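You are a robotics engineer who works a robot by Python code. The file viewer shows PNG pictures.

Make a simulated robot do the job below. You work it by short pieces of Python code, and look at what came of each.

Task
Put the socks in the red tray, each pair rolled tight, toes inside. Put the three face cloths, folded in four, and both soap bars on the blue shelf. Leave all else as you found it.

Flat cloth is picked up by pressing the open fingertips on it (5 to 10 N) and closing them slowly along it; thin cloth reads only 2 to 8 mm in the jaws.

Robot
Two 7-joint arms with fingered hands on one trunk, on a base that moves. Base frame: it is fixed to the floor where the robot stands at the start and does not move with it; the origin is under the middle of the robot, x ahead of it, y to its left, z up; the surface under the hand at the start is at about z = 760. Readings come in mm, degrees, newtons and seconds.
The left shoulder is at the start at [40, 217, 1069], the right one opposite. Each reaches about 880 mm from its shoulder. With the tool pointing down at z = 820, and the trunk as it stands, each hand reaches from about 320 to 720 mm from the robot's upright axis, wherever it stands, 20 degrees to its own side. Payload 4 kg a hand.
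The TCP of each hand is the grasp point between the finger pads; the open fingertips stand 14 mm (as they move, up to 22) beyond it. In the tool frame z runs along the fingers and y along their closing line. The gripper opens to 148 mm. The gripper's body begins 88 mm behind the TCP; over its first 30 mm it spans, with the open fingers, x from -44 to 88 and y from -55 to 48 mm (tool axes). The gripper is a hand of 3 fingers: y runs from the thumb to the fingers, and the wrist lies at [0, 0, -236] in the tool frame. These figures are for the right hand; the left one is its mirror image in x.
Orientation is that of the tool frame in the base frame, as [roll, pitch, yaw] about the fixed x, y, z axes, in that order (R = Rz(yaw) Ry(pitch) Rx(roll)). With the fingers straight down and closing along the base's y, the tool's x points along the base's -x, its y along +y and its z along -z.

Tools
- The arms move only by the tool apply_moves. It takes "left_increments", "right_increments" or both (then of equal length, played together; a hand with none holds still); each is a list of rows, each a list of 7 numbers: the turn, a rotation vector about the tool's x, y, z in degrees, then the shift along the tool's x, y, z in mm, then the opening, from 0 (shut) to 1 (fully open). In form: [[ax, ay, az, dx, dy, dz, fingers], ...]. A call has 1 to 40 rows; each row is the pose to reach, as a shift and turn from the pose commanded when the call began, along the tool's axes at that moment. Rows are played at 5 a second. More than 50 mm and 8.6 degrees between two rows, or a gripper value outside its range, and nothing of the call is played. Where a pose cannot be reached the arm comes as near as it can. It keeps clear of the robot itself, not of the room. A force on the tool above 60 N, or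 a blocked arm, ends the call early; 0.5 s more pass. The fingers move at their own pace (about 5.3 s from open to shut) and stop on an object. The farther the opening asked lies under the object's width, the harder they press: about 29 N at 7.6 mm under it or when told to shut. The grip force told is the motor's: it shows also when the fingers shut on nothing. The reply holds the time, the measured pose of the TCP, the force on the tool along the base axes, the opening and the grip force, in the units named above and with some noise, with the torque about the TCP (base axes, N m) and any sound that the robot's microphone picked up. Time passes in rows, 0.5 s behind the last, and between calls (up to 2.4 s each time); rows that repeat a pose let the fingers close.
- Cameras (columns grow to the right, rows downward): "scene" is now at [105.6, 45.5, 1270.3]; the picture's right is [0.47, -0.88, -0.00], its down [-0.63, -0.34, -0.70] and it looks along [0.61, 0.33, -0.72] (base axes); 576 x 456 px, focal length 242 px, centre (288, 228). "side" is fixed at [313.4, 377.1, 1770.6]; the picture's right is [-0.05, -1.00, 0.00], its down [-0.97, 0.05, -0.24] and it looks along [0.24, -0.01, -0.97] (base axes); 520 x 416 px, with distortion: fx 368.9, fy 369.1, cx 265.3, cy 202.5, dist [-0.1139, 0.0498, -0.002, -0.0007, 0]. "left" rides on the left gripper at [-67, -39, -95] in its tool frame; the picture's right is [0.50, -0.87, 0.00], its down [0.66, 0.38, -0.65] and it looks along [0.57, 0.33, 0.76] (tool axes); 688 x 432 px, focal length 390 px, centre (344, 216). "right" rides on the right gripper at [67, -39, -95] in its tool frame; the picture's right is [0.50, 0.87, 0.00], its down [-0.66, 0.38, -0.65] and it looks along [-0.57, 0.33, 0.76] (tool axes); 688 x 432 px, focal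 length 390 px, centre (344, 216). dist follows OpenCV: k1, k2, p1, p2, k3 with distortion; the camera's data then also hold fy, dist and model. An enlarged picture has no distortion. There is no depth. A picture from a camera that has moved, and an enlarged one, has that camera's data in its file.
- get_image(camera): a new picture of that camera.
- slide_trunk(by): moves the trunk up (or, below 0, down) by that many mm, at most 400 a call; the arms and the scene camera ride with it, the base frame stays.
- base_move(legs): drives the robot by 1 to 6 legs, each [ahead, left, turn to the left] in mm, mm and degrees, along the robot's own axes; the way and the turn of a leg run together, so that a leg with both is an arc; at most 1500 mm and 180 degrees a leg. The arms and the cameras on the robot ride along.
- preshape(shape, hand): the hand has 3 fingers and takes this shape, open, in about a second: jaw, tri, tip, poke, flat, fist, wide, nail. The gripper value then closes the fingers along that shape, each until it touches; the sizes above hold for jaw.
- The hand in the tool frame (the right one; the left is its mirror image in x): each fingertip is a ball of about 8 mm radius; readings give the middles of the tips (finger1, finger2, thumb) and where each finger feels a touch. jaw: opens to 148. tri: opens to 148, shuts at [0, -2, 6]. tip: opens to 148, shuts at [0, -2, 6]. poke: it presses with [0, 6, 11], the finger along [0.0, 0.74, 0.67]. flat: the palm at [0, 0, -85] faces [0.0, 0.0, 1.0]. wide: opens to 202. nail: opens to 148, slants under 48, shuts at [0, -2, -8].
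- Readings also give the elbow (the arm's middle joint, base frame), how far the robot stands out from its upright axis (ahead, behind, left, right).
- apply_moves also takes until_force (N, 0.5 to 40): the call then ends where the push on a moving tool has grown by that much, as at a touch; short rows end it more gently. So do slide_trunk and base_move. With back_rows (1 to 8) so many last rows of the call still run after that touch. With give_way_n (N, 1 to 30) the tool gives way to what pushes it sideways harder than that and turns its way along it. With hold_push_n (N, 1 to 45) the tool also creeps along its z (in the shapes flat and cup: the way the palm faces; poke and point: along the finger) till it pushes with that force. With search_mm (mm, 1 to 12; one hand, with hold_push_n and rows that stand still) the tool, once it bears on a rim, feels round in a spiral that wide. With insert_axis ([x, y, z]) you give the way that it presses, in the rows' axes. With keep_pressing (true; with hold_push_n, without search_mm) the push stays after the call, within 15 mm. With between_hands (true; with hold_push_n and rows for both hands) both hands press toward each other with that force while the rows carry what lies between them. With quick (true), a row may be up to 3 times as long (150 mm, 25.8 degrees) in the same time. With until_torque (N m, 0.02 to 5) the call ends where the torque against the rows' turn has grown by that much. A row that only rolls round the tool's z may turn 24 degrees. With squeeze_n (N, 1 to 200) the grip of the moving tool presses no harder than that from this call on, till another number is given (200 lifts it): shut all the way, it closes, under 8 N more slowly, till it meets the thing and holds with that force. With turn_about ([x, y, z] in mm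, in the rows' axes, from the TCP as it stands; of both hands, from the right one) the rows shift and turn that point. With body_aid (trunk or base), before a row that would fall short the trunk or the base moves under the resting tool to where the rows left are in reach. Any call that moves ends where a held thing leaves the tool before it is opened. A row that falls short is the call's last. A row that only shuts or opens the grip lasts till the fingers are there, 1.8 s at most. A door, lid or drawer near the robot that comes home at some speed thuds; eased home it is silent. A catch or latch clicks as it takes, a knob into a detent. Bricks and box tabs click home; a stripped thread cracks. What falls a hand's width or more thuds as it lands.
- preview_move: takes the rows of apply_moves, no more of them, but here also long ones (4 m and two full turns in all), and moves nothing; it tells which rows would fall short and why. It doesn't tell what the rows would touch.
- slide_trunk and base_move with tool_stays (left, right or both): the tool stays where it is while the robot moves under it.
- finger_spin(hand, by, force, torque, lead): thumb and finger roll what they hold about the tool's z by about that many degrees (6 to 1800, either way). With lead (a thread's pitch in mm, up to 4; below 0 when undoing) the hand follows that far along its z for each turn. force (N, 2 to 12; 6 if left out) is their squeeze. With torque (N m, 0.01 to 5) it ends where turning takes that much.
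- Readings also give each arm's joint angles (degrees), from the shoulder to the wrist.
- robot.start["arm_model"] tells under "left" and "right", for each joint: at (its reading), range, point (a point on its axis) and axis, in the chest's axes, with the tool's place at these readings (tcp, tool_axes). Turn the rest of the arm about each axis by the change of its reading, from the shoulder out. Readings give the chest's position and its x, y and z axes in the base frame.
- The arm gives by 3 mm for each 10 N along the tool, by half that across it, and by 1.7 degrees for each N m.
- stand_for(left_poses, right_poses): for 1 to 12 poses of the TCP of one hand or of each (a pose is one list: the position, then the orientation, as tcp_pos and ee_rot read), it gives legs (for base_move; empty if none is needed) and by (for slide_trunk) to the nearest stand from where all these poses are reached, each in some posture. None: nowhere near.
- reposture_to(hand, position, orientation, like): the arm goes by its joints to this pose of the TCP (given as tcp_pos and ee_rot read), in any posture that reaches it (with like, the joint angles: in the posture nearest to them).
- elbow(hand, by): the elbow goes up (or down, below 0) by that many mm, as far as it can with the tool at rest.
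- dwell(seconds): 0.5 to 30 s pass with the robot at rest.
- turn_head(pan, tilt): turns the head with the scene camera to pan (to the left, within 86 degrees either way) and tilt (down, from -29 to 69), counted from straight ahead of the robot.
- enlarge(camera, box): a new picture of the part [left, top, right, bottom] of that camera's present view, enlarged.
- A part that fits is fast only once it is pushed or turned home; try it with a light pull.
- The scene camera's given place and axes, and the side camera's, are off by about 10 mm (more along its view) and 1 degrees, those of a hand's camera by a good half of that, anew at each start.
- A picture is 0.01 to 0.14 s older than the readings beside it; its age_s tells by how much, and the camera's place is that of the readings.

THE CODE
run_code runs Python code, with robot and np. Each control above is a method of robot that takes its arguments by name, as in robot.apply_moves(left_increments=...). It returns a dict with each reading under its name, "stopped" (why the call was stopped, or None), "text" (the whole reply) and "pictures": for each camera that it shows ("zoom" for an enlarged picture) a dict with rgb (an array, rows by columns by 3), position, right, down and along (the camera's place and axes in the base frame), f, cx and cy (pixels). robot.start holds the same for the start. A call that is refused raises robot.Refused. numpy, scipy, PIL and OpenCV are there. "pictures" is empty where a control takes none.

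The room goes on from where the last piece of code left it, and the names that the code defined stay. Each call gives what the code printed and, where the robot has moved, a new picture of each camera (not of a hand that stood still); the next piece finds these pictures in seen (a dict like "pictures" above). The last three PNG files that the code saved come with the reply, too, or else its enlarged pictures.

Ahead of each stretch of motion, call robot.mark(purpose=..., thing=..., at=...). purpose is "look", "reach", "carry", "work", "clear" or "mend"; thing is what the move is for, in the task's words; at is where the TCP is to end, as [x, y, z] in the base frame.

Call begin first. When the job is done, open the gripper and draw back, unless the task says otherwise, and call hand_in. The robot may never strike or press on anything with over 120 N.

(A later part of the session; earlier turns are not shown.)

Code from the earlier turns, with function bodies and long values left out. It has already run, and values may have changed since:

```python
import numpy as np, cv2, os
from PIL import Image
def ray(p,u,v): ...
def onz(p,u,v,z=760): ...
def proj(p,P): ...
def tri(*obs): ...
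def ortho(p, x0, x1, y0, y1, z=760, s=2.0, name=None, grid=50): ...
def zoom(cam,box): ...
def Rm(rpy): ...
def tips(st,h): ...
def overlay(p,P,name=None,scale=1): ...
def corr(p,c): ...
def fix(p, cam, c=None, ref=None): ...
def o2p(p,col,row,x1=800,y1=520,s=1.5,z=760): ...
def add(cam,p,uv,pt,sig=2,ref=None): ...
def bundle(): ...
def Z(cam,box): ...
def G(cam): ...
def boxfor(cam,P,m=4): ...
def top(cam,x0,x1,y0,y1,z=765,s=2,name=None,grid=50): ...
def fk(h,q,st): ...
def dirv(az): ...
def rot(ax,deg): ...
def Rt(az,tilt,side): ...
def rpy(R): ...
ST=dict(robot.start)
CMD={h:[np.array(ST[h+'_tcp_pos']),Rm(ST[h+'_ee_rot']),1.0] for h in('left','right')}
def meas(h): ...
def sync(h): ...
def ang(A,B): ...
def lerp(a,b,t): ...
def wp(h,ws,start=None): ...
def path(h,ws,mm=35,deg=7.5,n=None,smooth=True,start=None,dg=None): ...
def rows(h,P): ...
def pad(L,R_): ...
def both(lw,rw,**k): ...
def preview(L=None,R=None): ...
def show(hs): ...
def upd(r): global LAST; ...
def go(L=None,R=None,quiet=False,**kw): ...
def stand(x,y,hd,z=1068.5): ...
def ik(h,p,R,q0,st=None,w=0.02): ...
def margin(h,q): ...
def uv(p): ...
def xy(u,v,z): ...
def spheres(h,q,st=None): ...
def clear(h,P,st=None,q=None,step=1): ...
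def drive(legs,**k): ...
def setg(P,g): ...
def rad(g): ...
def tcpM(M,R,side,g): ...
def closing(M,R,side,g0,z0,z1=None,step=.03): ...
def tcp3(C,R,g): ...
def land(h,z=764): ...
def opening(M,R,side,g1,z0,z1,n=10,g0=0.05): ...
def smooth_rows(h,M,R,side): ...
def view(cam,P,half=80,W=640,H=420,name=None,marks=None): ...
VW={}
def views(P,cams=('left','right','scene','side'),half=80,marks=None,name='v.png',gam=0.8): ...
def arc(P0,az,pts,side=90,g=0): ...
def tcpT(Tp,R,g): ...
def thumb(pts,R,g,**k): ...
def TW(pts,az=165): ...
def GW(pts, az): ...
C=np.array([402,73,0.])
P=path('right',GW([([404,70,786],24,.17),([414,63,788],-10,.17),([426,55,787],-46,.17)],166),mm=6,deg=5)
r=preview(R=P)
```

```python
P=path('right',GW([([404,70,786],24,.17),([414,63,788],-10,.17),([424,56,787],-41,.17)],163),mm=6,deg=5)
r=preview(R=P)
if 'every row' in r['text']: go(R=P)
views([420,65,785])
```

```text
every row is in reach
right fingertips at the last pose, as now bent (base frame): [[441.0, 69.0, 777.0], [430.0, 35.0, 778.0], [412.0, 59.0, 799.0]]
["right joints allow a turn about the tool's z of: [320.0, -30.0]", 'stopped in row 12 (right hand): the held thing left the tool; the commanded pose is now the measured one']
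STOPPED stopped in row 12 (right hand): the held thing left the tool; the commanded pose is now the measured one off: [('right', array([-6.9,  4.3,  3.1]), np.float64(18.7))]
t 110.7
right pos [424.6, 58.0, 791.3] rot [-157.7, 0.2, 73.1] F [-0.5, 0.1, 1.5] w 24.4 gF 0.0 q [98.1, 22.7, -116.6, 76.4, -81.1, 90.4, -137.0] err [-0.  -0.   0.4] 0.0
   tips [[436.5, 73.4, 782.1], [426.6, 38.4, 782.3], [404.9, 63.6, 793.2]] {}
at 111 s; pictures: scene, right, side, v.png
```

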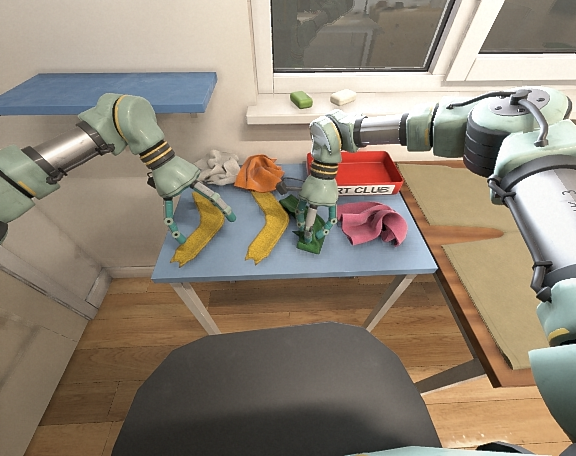

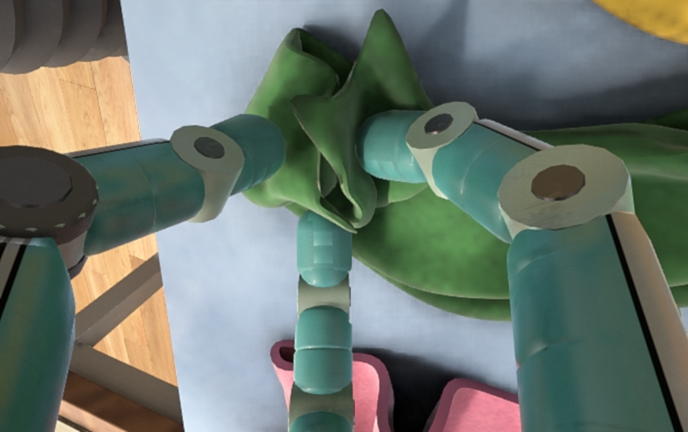

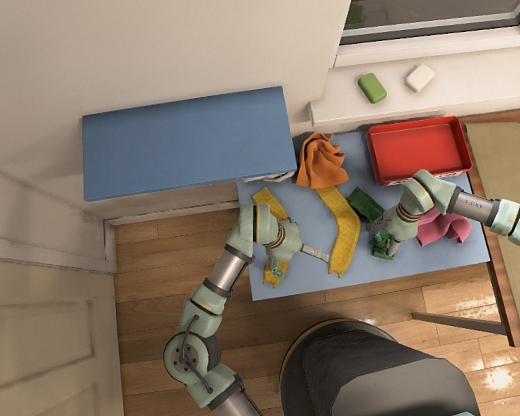

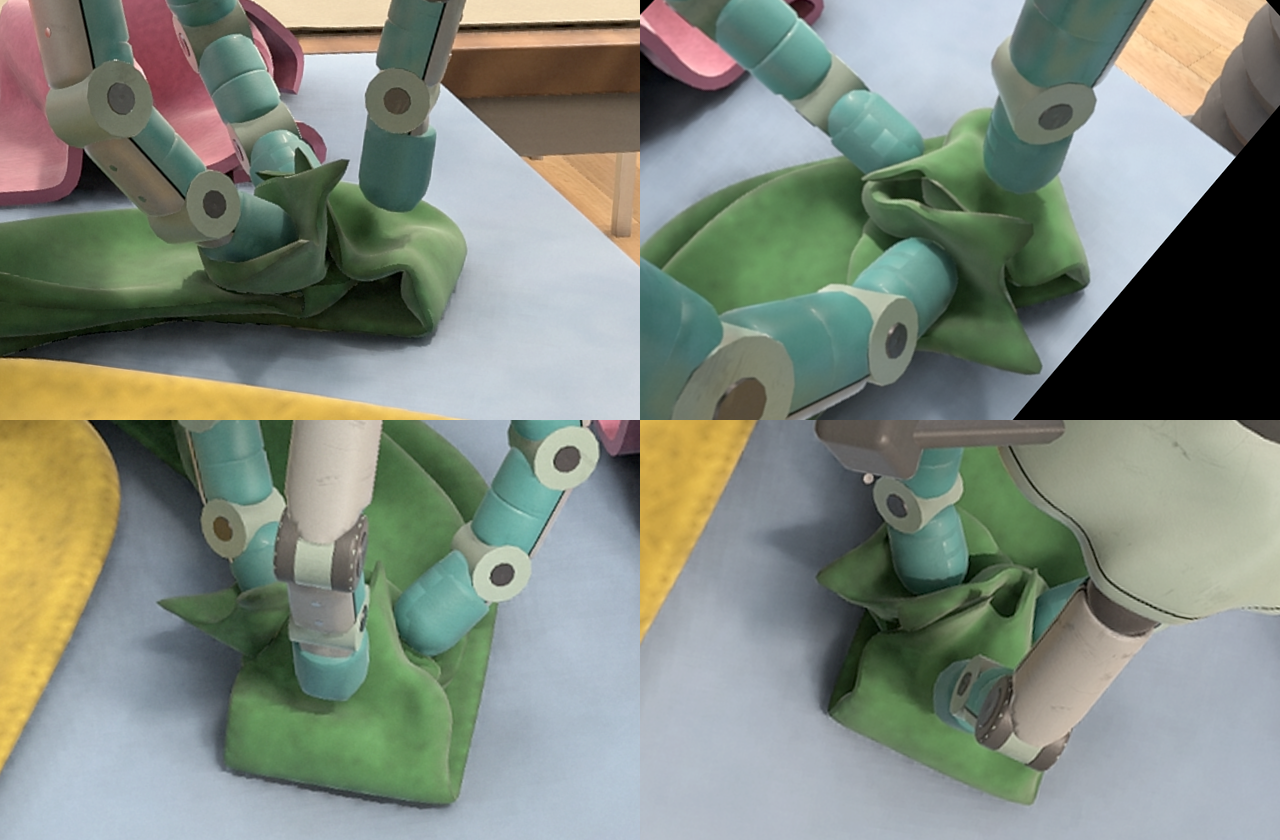

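```python
CMD['right'][2]=.17
P=path('right',TW([([405,65,794],-5,.32),([408,66,798],18,.32)],az=163),mm=6,deg=5,dg=.035,smooth=False)
P+=path('right',TW([([420,64,800],22,.32),([436,60,794],24,.32),([446,57,781],24,.32)],az=163),mm=6,deg=5,start=P[-1])
go(R=P)
views([425,65,785])
```

```text
["right joints allow a turn about the tool's z of: [290.0, -100.0]"]
t 114.5
right pos [470.5, 49.2, 800.2] rot [156.1, -0.1, 73.0] F [-0.3, 0.4, -0.2] w 47.0 gF 0.1 q [110.0, 17.8, -128.5, 106.2, -125.2, 75.4, -82.6] err [-0.8 -0.1  0.8] 0.1
   tips [[495.1, 69.9, 801.1], [478.8, 18.3, 801.4], [445.3, 58.0, 781.9]] {}
at 115 s; pictures: scene, right, side, v.png
```

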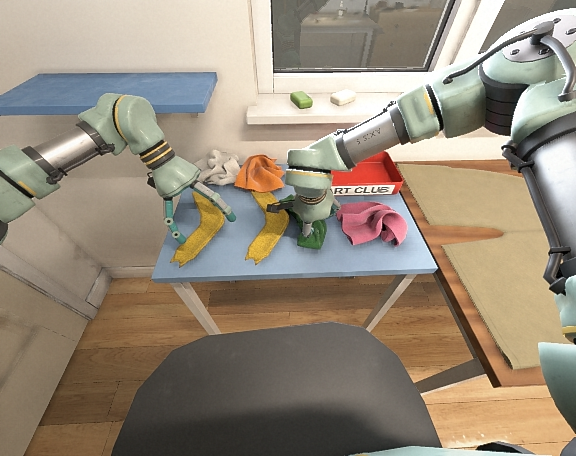

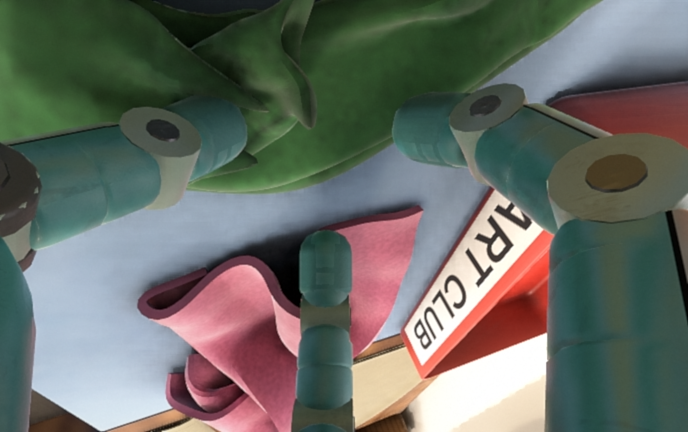

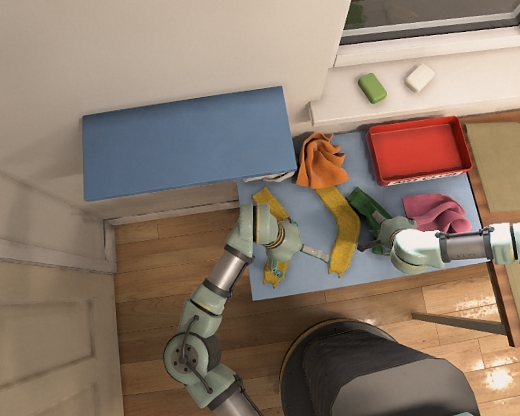

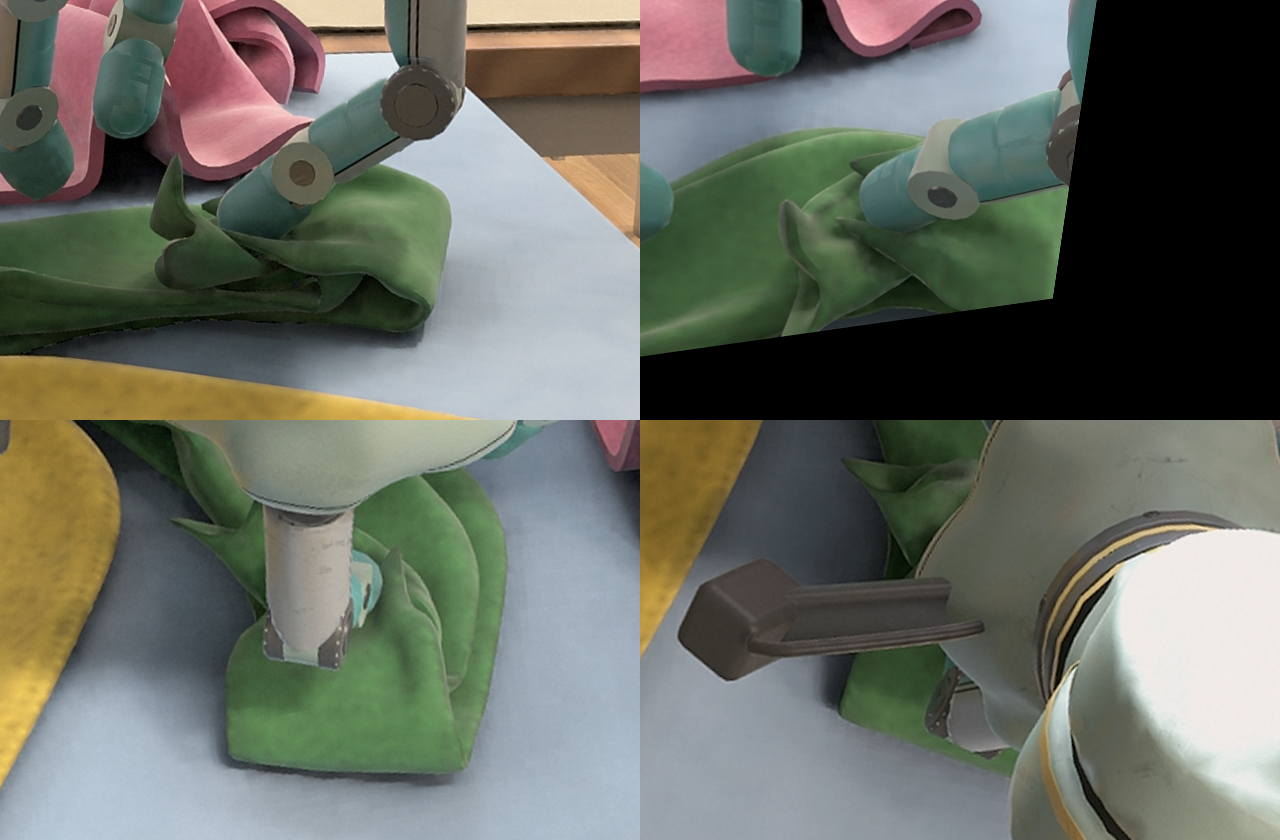

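```python
def R2(phi,t,lean=8): return rot(dirv(phi+90),-t)@Rt(phi+90,lean,-30)
def pose2(A,B,lean=8,phi=None):
    A=np.array(A,float);B=np.array(B,float);d=B-A;n=np.linalg.norm(d)
    if phi is None: phi=np.degrees(np.arctan2(d[1],d[0]))
    t=np.degrees(np.arctan2(d[2],d@dirv(phi)));g=(n/np.sqrt(3)-8)/74
    R=R2(phi,t,lean);return (tcpM((A+B)/2,R,-30,g),R,g)
def AB(pts,start=None,lean=8,mm=6,deg=5,**k): return path('right',[pose2(a,b,lean) for a,b in pts],mm=mm,deg=deg,dg=.036,smooth=False,start=start,**k)
P=AB([([432,64,806],[484,52,818]),([392,80,806],[456,65,806]),([372,84,790],[452,65,795]),([362,86,774],[450,65,779])],mm=9,deg=6)
r=preview(R=P)
if 'every row' in r['text']: go(R=P+[P[-1]])
views([415,65,780])
```

```text
every row is in reach
right fingertips at the last pose, as now bent (base frame): [[430.0, 59.0, 781.0], [392.0, 20.0, 785.0], [376.0, 72.0, 777.0]]
["right joints allow a turn about the tool's z of: [280.0, -100.0]"]
t 118.2
right pos [398.8, 51.8, 787.0] rot [172.9, 5.2, 45.9] F [0.0, 0.0, 0.0] w 88.7 gF 0.1 q [105.3, 19.3, -120.9, 102.0, -106.7, 84.1, -73.0] err [-0.9  0.6  0.9] 0.4
   tips [[449.2, 64.5, 780.6], [386.7, 0.8, 788.7], [361.7, 87.4, 775.0]] {}
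at 118 s; pictures: scene, right, side, v.png
```

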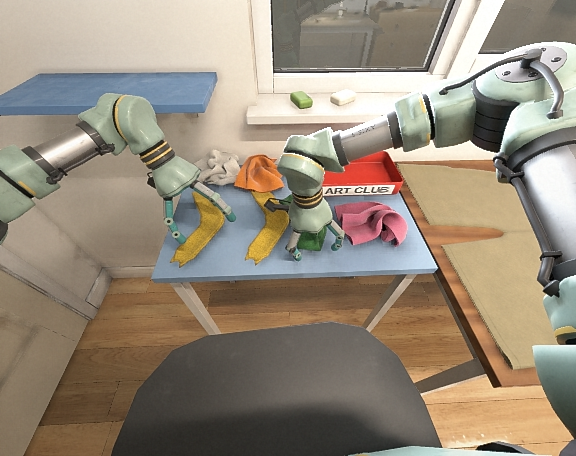

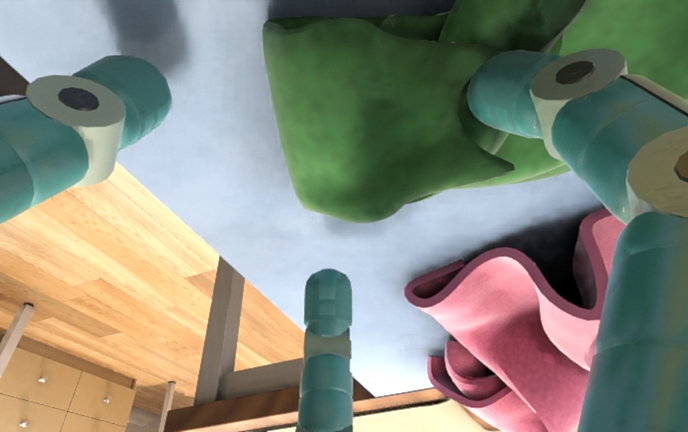

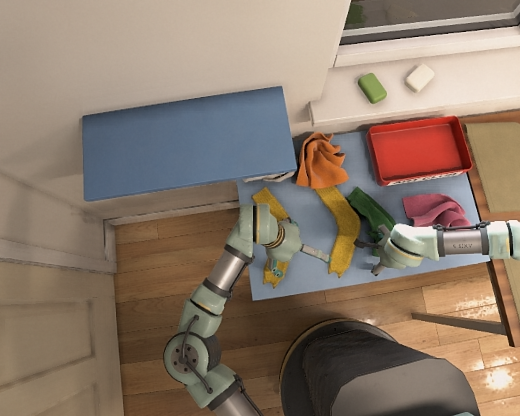

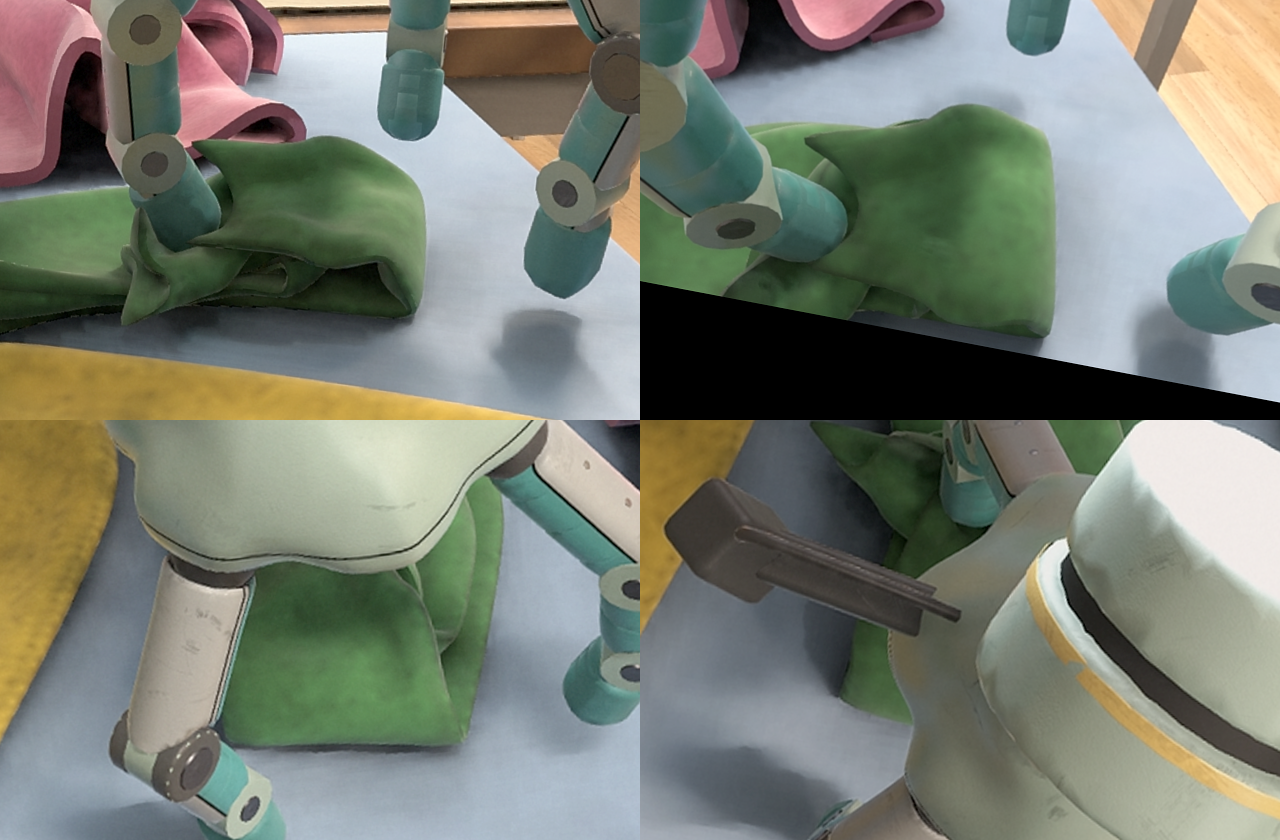

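```python
P=AB([([364,80,771],[438,65,778]),([368,76,770.5],[414,66,778])],mm=5)
go(R=P+[P[-1]])
views([400,68,780])
```

```text
["right joints allow a turn about the tool's z of: [270.0, -110.0]"]
t 120.9
right pos [386.5, 59.0, 782.9] rot [168.4, 2.3, 46.8] F [0.7, -0.2, -0.1] w 33.3 gF 1.9 q [105.9, 17.2, -121.9, 107.9, -113.2, 83.4, -63.7] err [-0.6  0.2  0.9] 0.2
   tips [[406.6, 65.1, 780.4], [383.3, 39.5, 780.8], [372.3, 72.3, 774.5]] {}
at 121 s; pictures: scene, right, side, v.png
```

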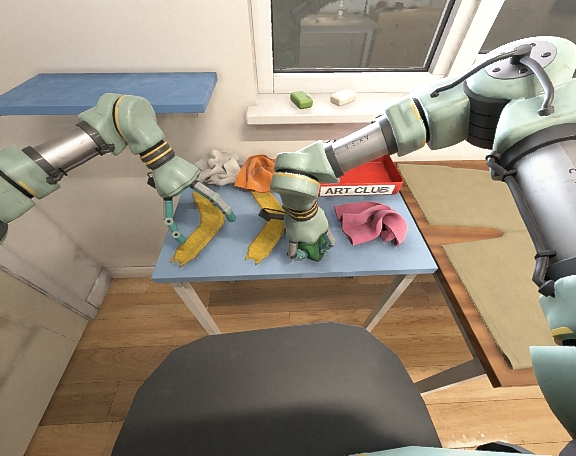

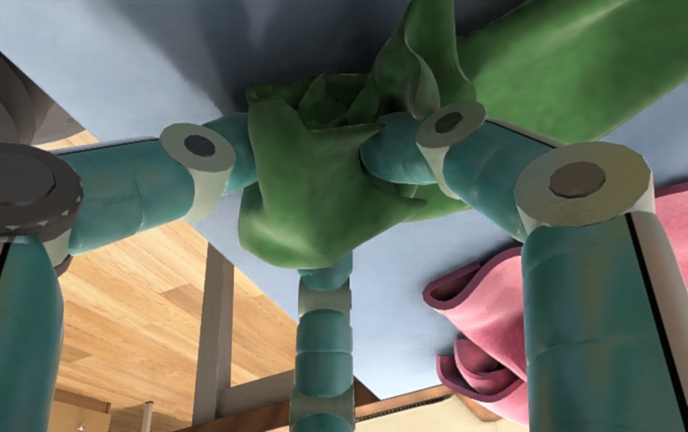

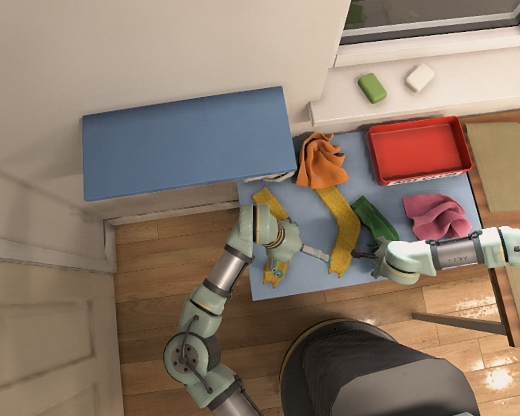

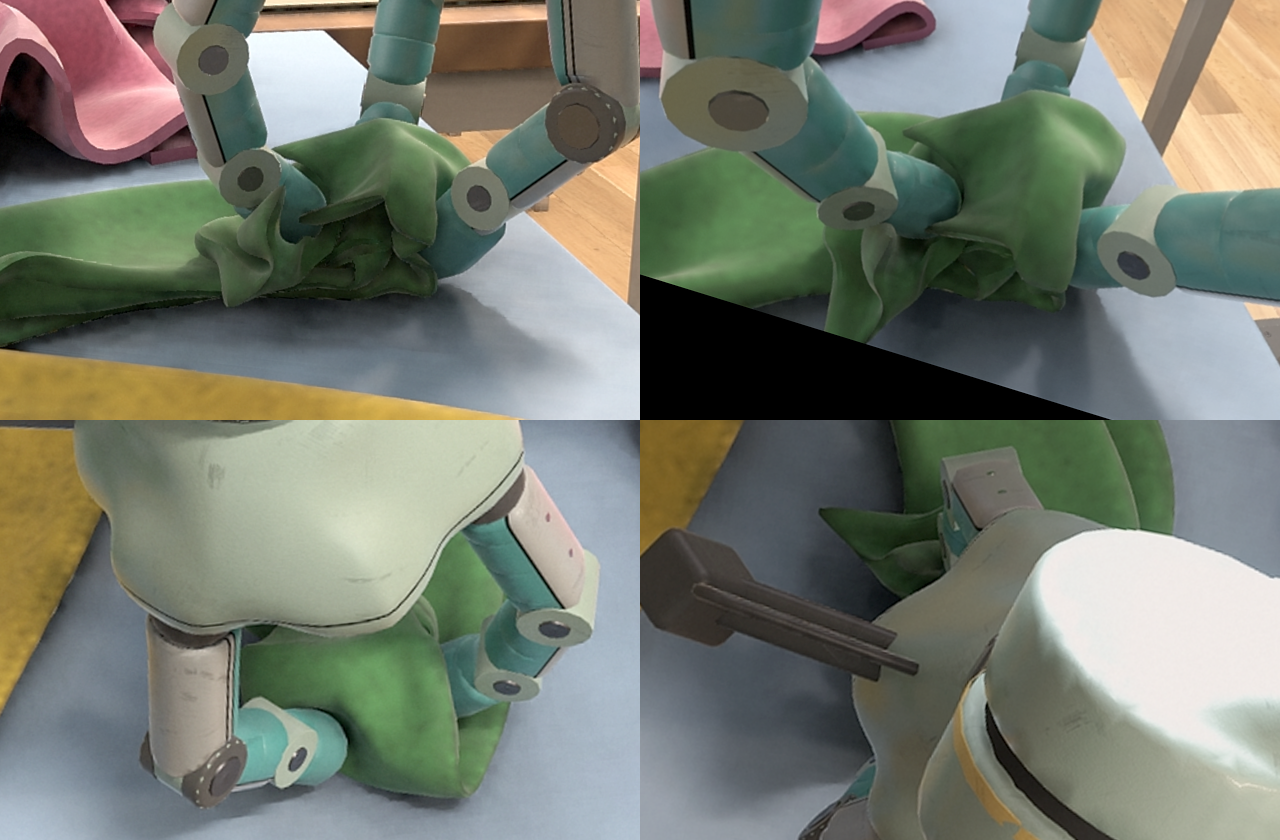

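```python
def M2(M,phi,t,g,lean=8):
    R=R2(phi,t,lean);return (tcpM(M,R,-30,g),R,g)
g_=CMD['right'][2];print(g_)
P=path('right',[M2([396,69,782],-10,-15,g_),M2([407,68,790],-6,-38,g_),M2([414,68,793],-3,-52,g_)],mm=5,deg=5)
r=preview(R=P)
if 'every row' in r['text']: go(R=P)
views([410,68,785])
```

```text
0.2638000533315279
right hand would fall short: row 13 (row 13: joint 7 at its end (1 is at the shoulder); short by 6.0 mm and 7.0 degrees; no clear posture reaches the last pose from here; it does with the base 100.0 mm ahead and 0.0 to the left; it does with the tool turned by [17.0, -16.0, -19.0] degrees about the base axes; with body_aid the robot looks for a place from which the rows are in reach)
right fingertips at the last pose, as now bent (base frame): [[427.0, 65.0, 780.0], [417.0, 34.0, 798.0], [403.0, 66.0, 810.0]]
at 121 s; pictures: scene, side, v.png
```

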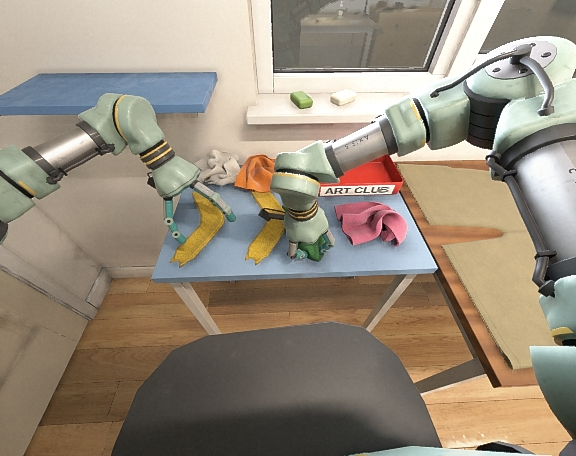

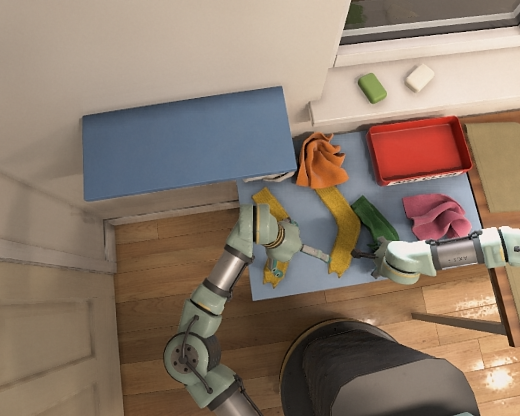

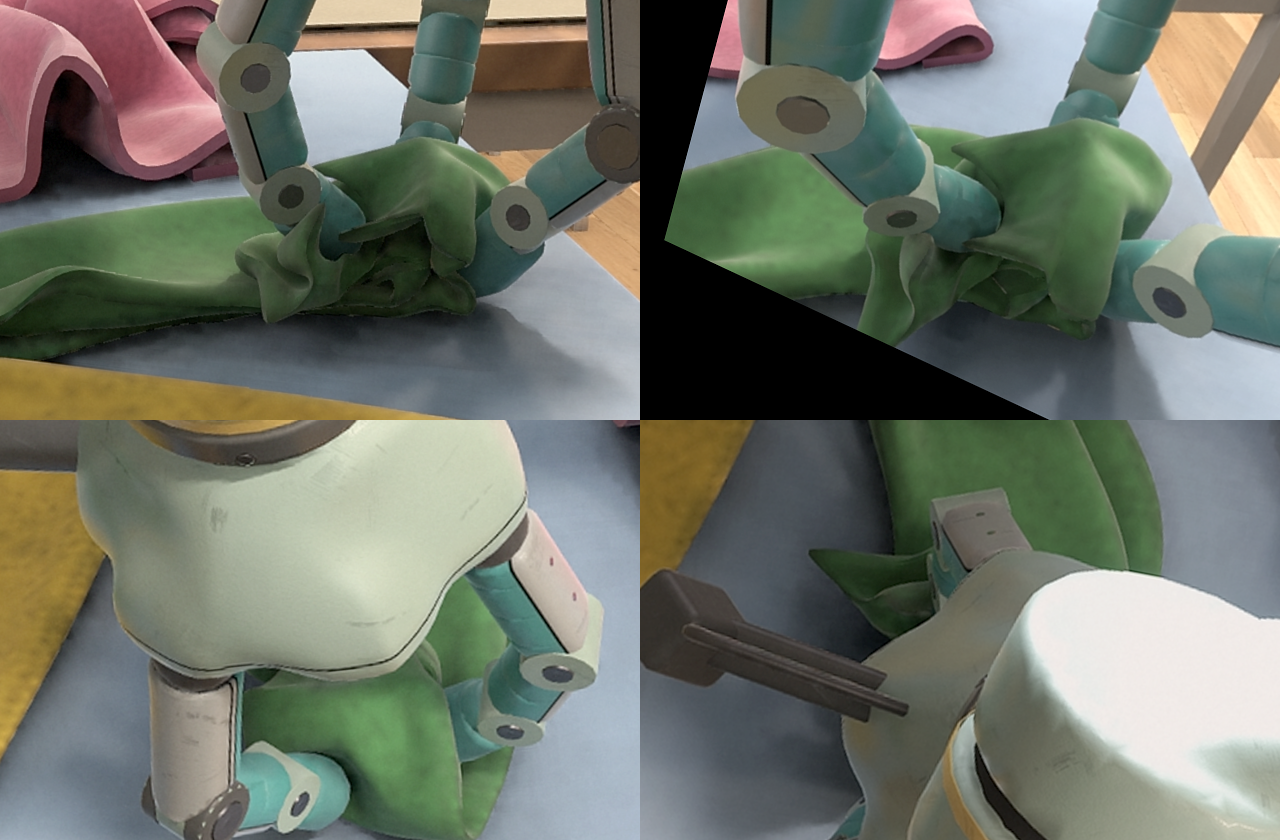

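```python
poses=[([414,68,793],-3,-52),([420,65,790],5,35),([450,65,795],20,-50),([460,70,790],30,35),([520,100,795],31,-45),([520,100,795],31,35)]
for b in [(-90,79,10),(0,100,10),(0,130,20),(10,90,25),(15,60,30)]:
    s_=stand(*b);q=np.array(ST['right_joint angles']);print(b)
    for M,phi,t in poses:
        p_,R_,g__=M2(M,phi,t,.3);q,e_=ik('right',p_,R_,ST['right_joint angles'],s_);print('  ',t,q.round(),round(e_,1),fk('right',q,s_)[2][[3,5]].round().tolist())
```

```text
(-90, 79, 10)
   -52 [  89.    4. -129.   34.  -90.  143. -171.] 18.9 [[351.0, -62.0, 1045.0], [583.0, 67.0, 958.0]]
   35 [ 109.   15. -131.  125. -151.   89.  -49.] 0.0 [[343.0, -133.0, 1167.0], [280.0, 72.0, 988.0]]
   -50 [  96.    0. -134.   44.  -90.  127. -171.] 53.2 [[347.0, -41.0, 1085.0], [553.0, 121.0, 989.0]]
   35 [ 107.   27. -130.  121. -155.   69.  -73.] 0.0 [[337.0, -211.0, 1149.0], [331.0, 17.0, 988.0]]
   -45 [  97.   -6. -136.   40.  -90.  113. -171.] 83.9 [[337.0, -7.0, 1094.0], [545.0, 160.0, 1013.0]]
   35 [ 106.   23. -129.  106. -143.   59.  -81.] 0.0 [[344.0, -183.0, 1147.0], [392.0, 45.0, 993.0]]
(0, 100, 10)
   -52 [  90.   17. -118.   68.  -84.  126. -143.] 0.0 [[446.0, -123.0, 1056.0], [605.0, 77.0, 942.0]]
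   35 [ 108.   10. -132.  142. -159.  103.  -36.] 0.0 [[433.0, -81.0, 1165.0], [280.0, 72.0, 988.0]]
   -50 [  95.    3. -133.   57.  -90.  132. -171.] 7.3 [[441.0, -39.0, 1085.0], [610.0, 142.0, 956.0]]
   35 [ 112.   23. -138.  138. -163.   77.  -57.] 6.3 [[424.0, -167.0, 1181.0], [338.0, 22.0, 994.0]]
   -45 [  98.   -3. -135.   52.  -90.  121. -171.] 39.8 [[431.0, -1.0, 1102.0], [608.0, 184.0, 991.0]]
   35 [ 110.   24. -133.  126. -157.   70.  -66.] 0.0 [[427.0, -171.0, 1167.0], [392.0, 45.0, 993.0]]
(0, 130, 20)
   -52 [  92.   36. -119.   83.  -82.  117. -134.] 0.0 [[473.0, -135.0, 1067.0], [605.0, 77.0, 942.0]]
   35 [ 111.   17. -139.  143. -149.   98.  -32.] 32.7 [[463.0, -26.0, 1179.0], [313.0, 113.0, 988.0]]
   -50 [  98.   22. -132.   73.  -89.  126. -162.] 0.0 [[480.0, -49.0, 1096.0], [617.0, 146.0, 950.0]]
   35 [ 112.   43. -139.  143. -163.   81.  -68.] 23.8 [[447.0, -187.0, 1151.0], [364.0, 29.0, 996.0]]
   -45 [ 100.   12. -137.   61.  -90.  122. -171.] 18.9 [[472.0, 12.0, 1111.0], [634.0, 196.0, 978.0]]
   35 [ 113.   41. -139.  136. -163.   76.  -67.] 2.5 [[450.0, -171.0, 1162.0], [395.0, 46.0, 995.0]]
(10, 90, 25)
   -52 [  91.   40. -116.   88.  -79.  112. -125.] 0.0 [[500.0, -154.0, 1060.0], [605.0, 77.0, 942.0]]
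   35 [ 110.   12. -137.  143. -145.  101.  -25.] 30.9 [[478.0, 9.0, 1176.0], [305.0, 116.0, 985.0]]
   -50 [  97.   26. -128.   77.  -88.  124. -154.] 0.0 [[506.0, -68.0, 1091.0], [617.0, 146.0, 950.0]]
   35 [ 111.   37. -137.  143. -159.   87.  -62.] 31.7 [[490.0, -150.0, 1157.0], [370.0, 45.0, 997.0]]
   -45 [  99.   14. -136.   60.  -90.  125. -171.] 10.1 [[494.0, 4.0, 1103.0], [645.0, 199.0, 973.0]]
   35 [ 116.   35. -144.  138. -163.   77.  -56.] 3.8 [[484.0, -139.0, 1185.0], [396.0, 48.0, 997.0]]
(15, 60, 30)
   -52 [  90.   44. -115.   91.  -77.  109. -119.] 0.0 [[522.0, -164.0, 1057.0], [605.0, 77.0, 942.0]]
   35 [ 110.   10. -136.  143. -143.  102.  -20.] 29.1 [[485.0, 31.0, 1173.0], [299.0, 116.0, 983.0]]
   -50 [  96.   30. -126.   80.  -86.  122. -148.] 0.0 [[525.0, -79.0, 1088.0], [617.0, 146.0, 950.0]]
   35 [ 112.   33. -138.  143. -157.   89.  -55.] 36.1 [[513.0, -112.0, 1167.0], [370.0, 57.0, 997.0]]
   -45 [  98.   17. -135.   60.  -90.  127. -171.] 3.2 [[510.0, 0.0, 1098.0], [653.0, 202.0, 968.0]]
   35 [ 117.   33. -146.  140. -163.   80.  -51.] 4.0 [[506.0, -119.0, 1191.0], [395.0, 48.0, 997.0]]
at 121 s; pictures: none, as the robot has not moved
```

```python
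P=path('right',[M2([396,69,782],-11,-15,g_),M2([406,68,789],-10,-34,g_),M2([414,67,793],-9,-47,g_)],mm=5,deg=5)
r=preview(R=P)
if 'every row' in r['text']: go(R=P)
views([410,68,785])
```

```text
every row is in reach
right fingertips at the last pose, as now bent (base frame): [[427.0, 63.0, 781.0], [413.0, 33.0, 799.0], [402.0, 67.0, 809.0]]
["right joints allow a turn about the tool's z of: [350.0, 0.0]"]
t 125.1
right pos [419.0, 53.9, 799.1] rot [-139.6, 26.5, 64.1] F [-0.6, 0.5, 2.4] w 29.6 gF 0.5 q [88.5, 3.6, -128.0, 30.5, -91.4, 145.0, -169.9] err [1.3 0.4 0.7] 0.5
   tips [[430.0, 62.4, 779.2], [413.6, 32.7, 798.5], [402.1, 66.6, 808.8]] {}
at 125 s; pictures: scene, right, side, v.png
```

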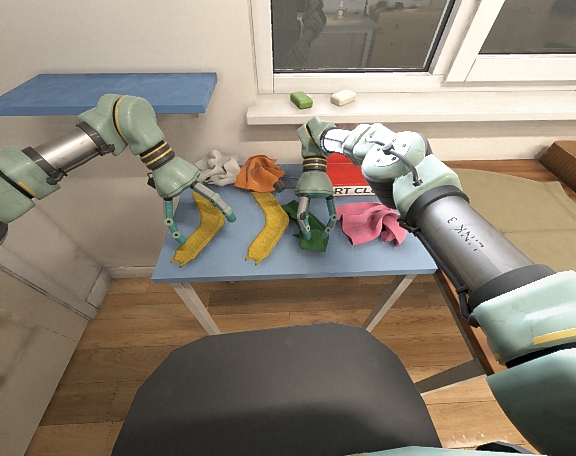

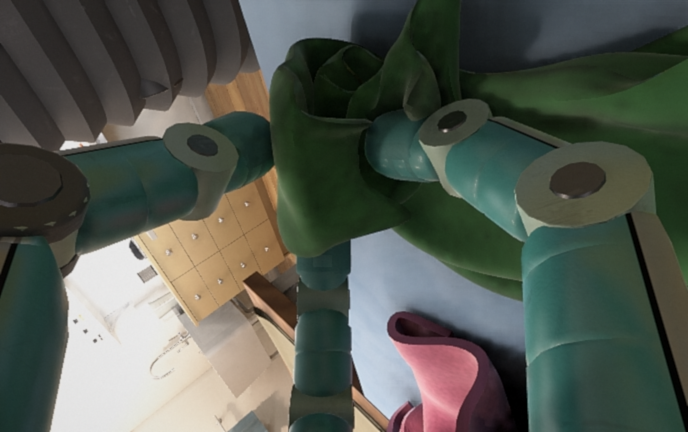

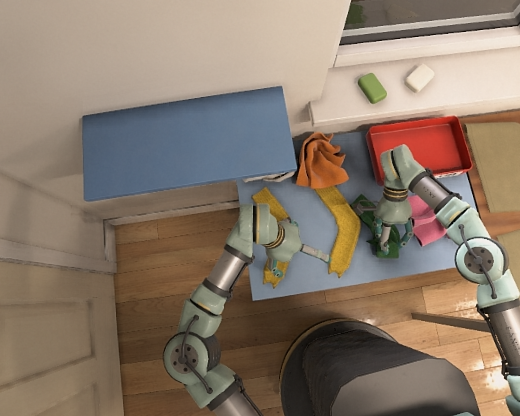

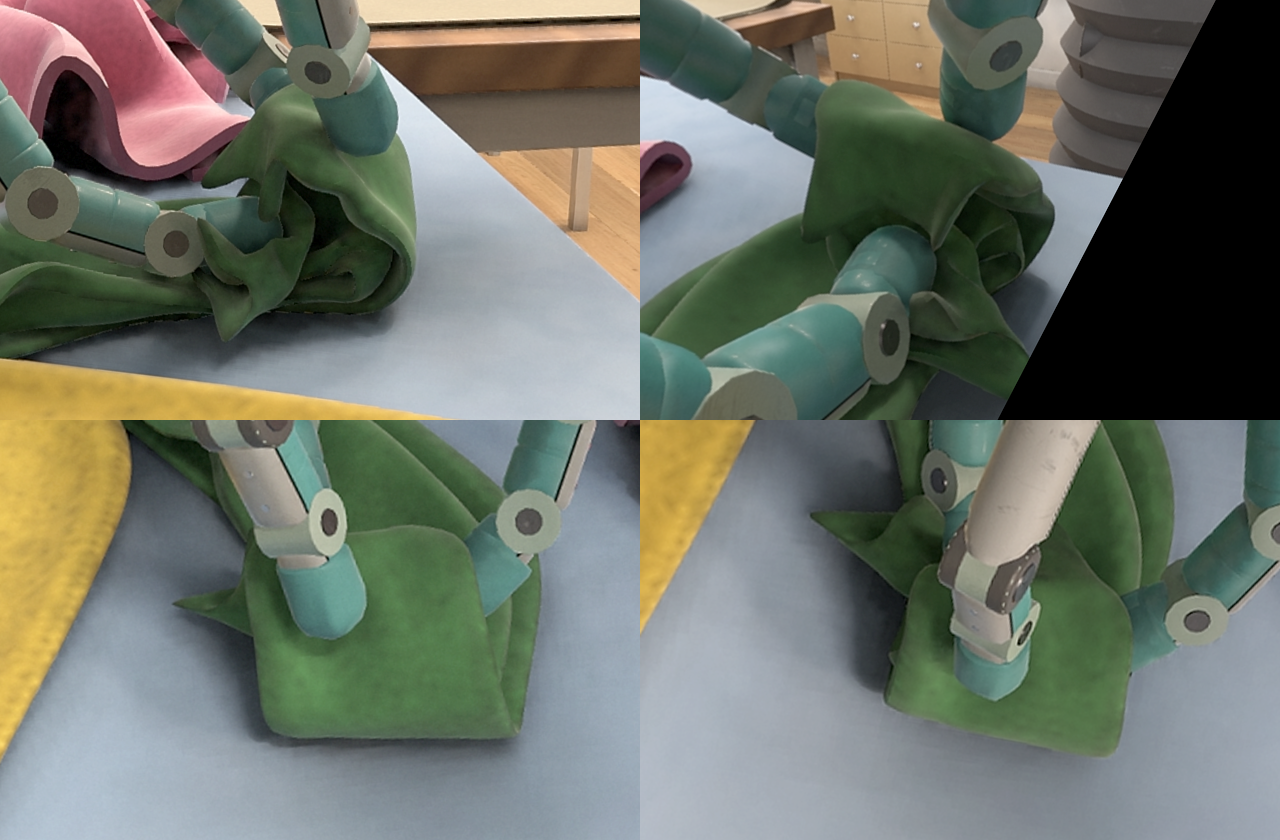

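```python
P=AB([([409,65,806],[443,53,777]),([419,63,803],[460,42,777]),([427,62,800],[474,48,800])],mm=5)
r=preview(R=P)
if 'every row' in r['text']: go(R=P)
views([425,65,785])
```

```text
every row is in reach
right fingertips at the last pose, as now bent (base frame): [[469.0, 47.0, 802.0], [439.0, 22.0, 807.0], [431.0, 58.0, 801.0]]
["right joints allow a turn about the tool's z of: [290.0, -80.0]"]
t 128.9
right pos [446.7, 41.7, 809.1] rot [176.0, 6.8, 43.3] F [-0.7, 0.0, 0.5] w 42.0 gF 0.1 q [103.0, 21.2, -115.7, 88.9, -104.7, 92.5, -88.4] err [-0.  -0.7  1.2] 0.2
   tips [[475.1, 46.5, 801.0], [438.5, 13.5, 806.3], [426.5, 62.0, 801.0]] {}
at 129 s; pictures: scene, right, side, v.png
```

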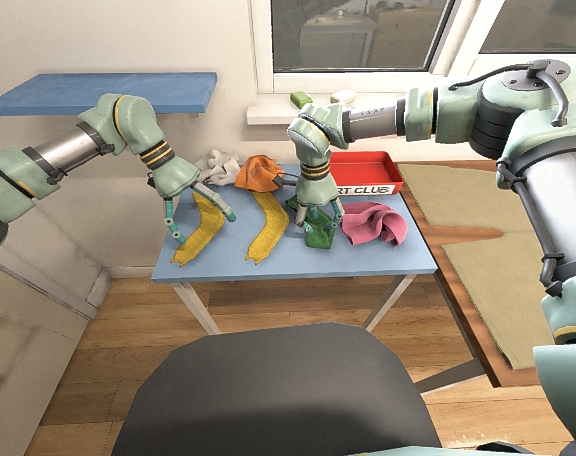

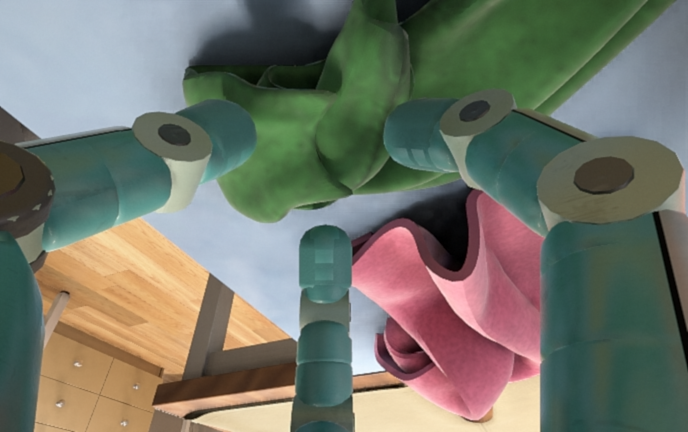

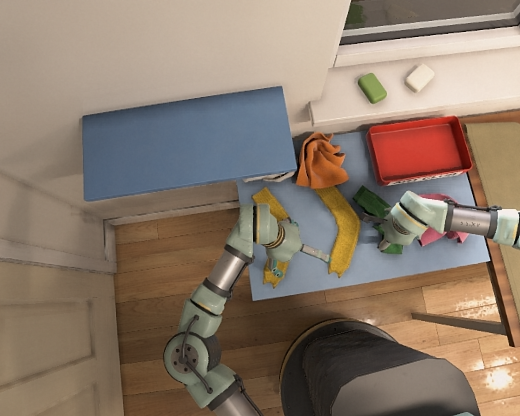

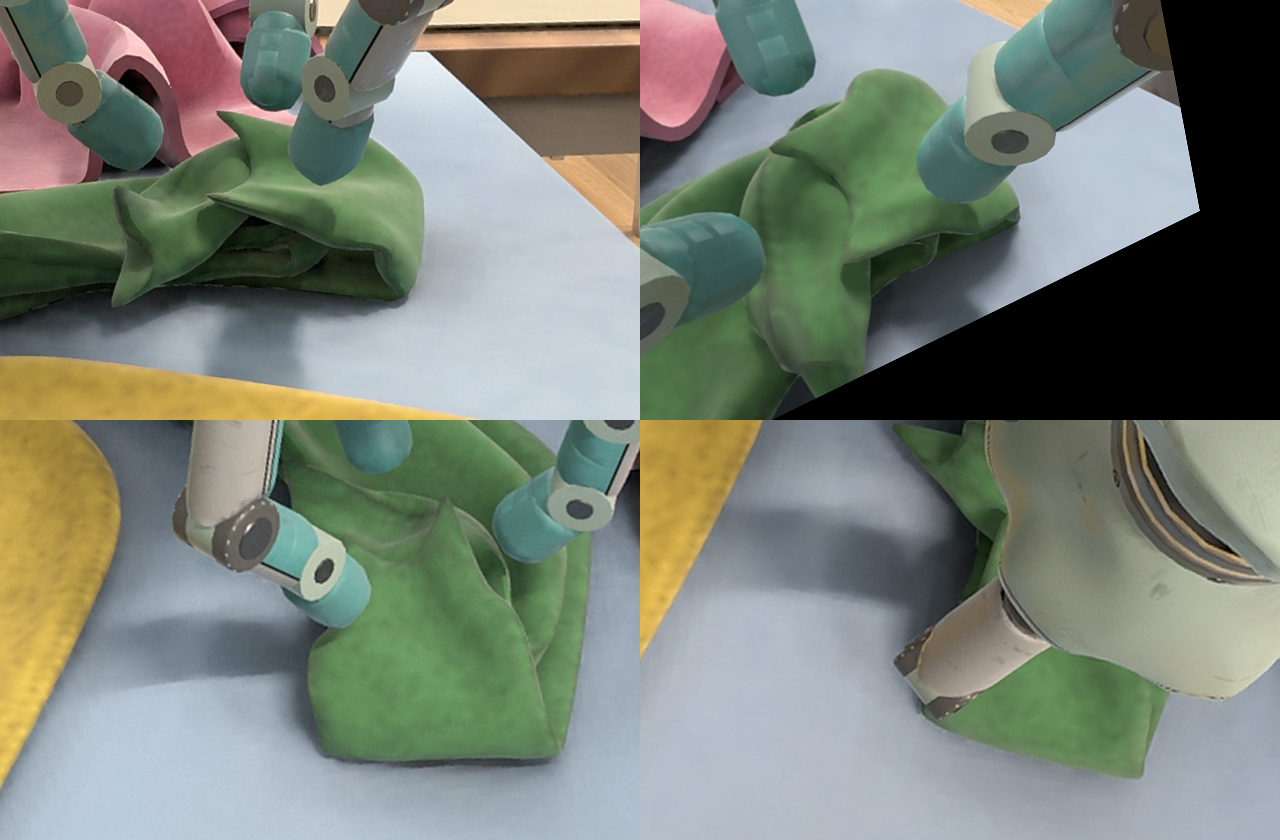

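```python
im1,p=top('scene',360,600,-20,170,778,s=3.5,grid=20)
im2,p=top('side',360,600,-20,170,778,s=3.5,grid=20)
Image.fromarray(np.hstack([im1,im2])).save('a.png')
for n,o in {'low left tip':[('left',208,197),('scene',0,0)]}.items(): pass
print('low right tip',tri((VW['left'],217,111),(VW['right'],770-640,150),(VW['scene'],444,498-420)))
print('top left tip',tri((VW['left'],113,305),(VW['side'],892-640,424-420)))
print('apex left',tri((VW['left'],405,297),(VW['scene'],325,755-420),(VW['side'],925-640,712-420)))
```

```text
low right tip (array([451.8,  31.5, 802. ]), [1.2, 1.2, 0.2])
top left tip (array([476.2,  83.3, 768.1]), [0.5, 0.5])
apex left (array([404.2,  65. , 761.1]), [1.0, 0.5, 1.5])
at 129 s; pictures: a.png
```

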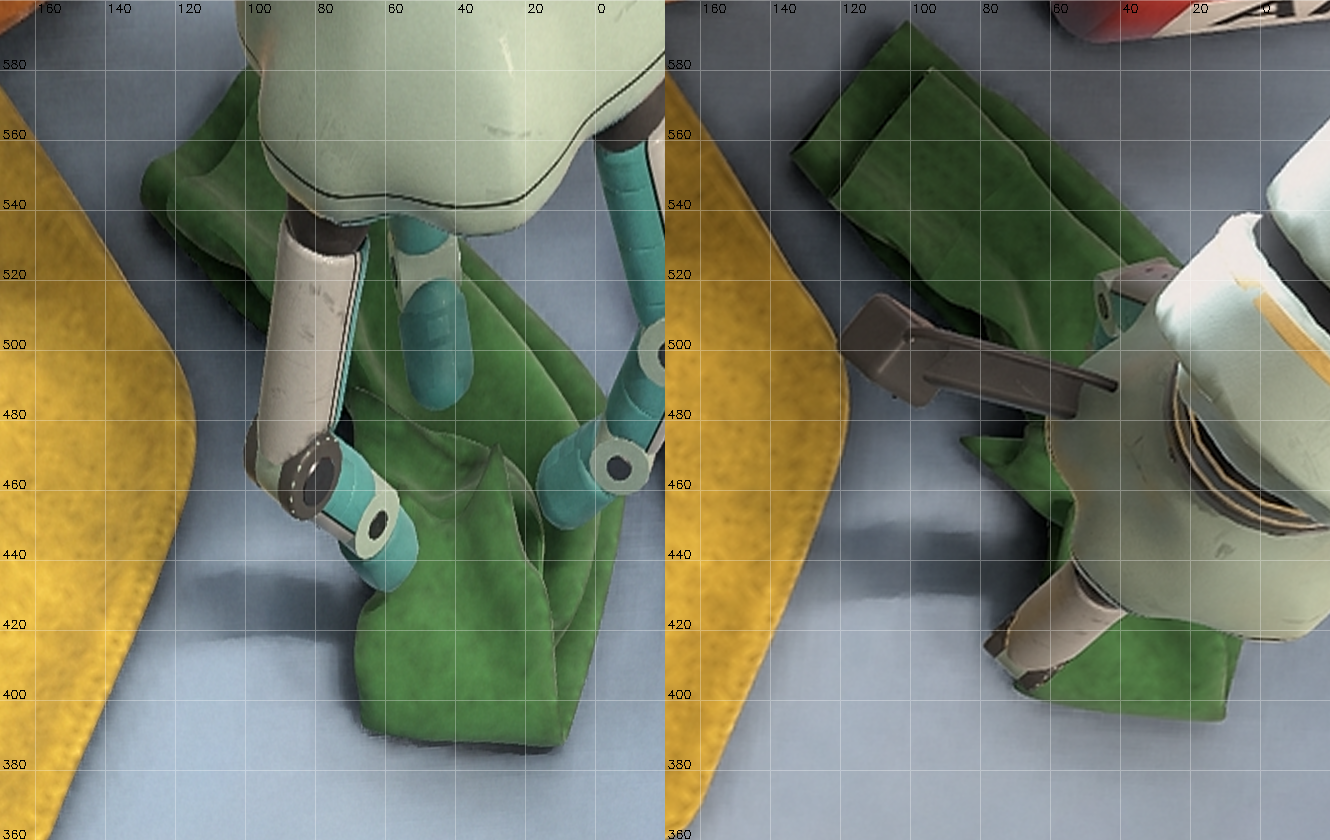

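```python
poses=[([400,40,770],15,175),([450,42,800],-38,178),([470,45,800],50,200),([560,110,805],50,220)]
for b in [(-90,79,10),(-30,85,10),(-30,60,16),(-50,60,20)]:
    s_=stand(*b);print(b)
    for T_,t,az in poses:
        R_=Rt(az,t,-90);q,e_=ik('right',tcpT(T_,R_,.3),R_,[103,21,-115,89,-104,92,-110],s_);print('  ',t,q.round(),round(e_,1),fk('right',q,s_)[2][[3,5]].round().tolist())
```

```text
(-90, 79, 10)
   15 [ 101.   28. -117.  112. -127.   81. -101.] 0.0 [[342.0, -212.0, 1123.0], [367.0, 43.0, 1011.0]]
   -38 [  91.   16. -113.   50.  -90.  114. -171.] 34.6 [[357.0, -133.0, 1063.0], [576.0, 25.0, 992.0]]
   50 [ 109.   31. -130.  122. -163.   67.  -92.] 19.3 [[328.0, -238.0, 1156.0], [334.0, -5.0, 1001.0]]
   50 [  92.   33. -110.   99. -149.   43. -126.] 0.0 [[337.0, -244.0, 1072.0], [433.0, 4.0, 984.0]]
(-30, 85, 10)
   15 [ 101.   29. -117.  125. -134.   87.  -91.] 0.0 [[401.0, -212.0, 1121.0], [367.0, 43.0, 1011.0]]
   -38 [  90.   19. -112.   59.  -90.  117. -171.] 7.0 [[416.0, -145.0, 1058.0], [614.0, 34.0, 976.0]]
   50 [ 114.   28. -134.  133. -163.   73.  -85.] 30.2 [[385.0, -213.0, 1186.0], [344.0, 4.0, 1014.0]]
   50 [  92.   37. -109.  113. -161.   54. -120.] 0.0 [[389.0, -259.0, 1069.0], [433.0, 4.0, 984.0]]
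(-30, 60, 16)
   15 [ 101.   32. -117.  127. -135.   89.  -86.] 0.0 [[427.0, -208.0, 1119.0], [367.0, 43.0, 1011.0]]
   -38 [  90.   23. -113.   61.  -86.  115. -169.] 0.0 [[437.0, -153.0, 1061.0], [622.0, 36.0, 972.0]]
   50 [ 119.   23. -142.  135. -163.   75.  -73.] 31.4 [[405.0, -167.0, 1217.0], [340.0, 14.0, 1014.0]]
   50 [  85.   42. -100.  116. -163.   63. -126.] 1.8 [[410.0, -270.0, 1040.0], [435.0, 3.0, 985.0]]
(-50, 60, 20)
   15 [ 102.   37. -118.  127. -135.   88.  -88.] 0.0 [[418.0, -209.0, 1119.0], [367.0, 43.0, 1011.0]]
   -38 [  90.   28. -112.   60.  -89.  118. -171.] 0.2 [[430.0, -148.0, 1057.0], [622.0, 36.0, 972.0]]
   50 [ 119.   31. -142.  135. -163.   74.  -78.] 31.5 [[400.0, -187.0, 1205.0], [343.0, 10.0, 1015.0]]
   50 [  87.   47. -103.  116. -163.   60. -124.] 0.2 [[403.0, -266.0, 1050.0], [433.0, 3.0, 984.0]]
at 129 s; pictures: none, as the robot has not moved
```

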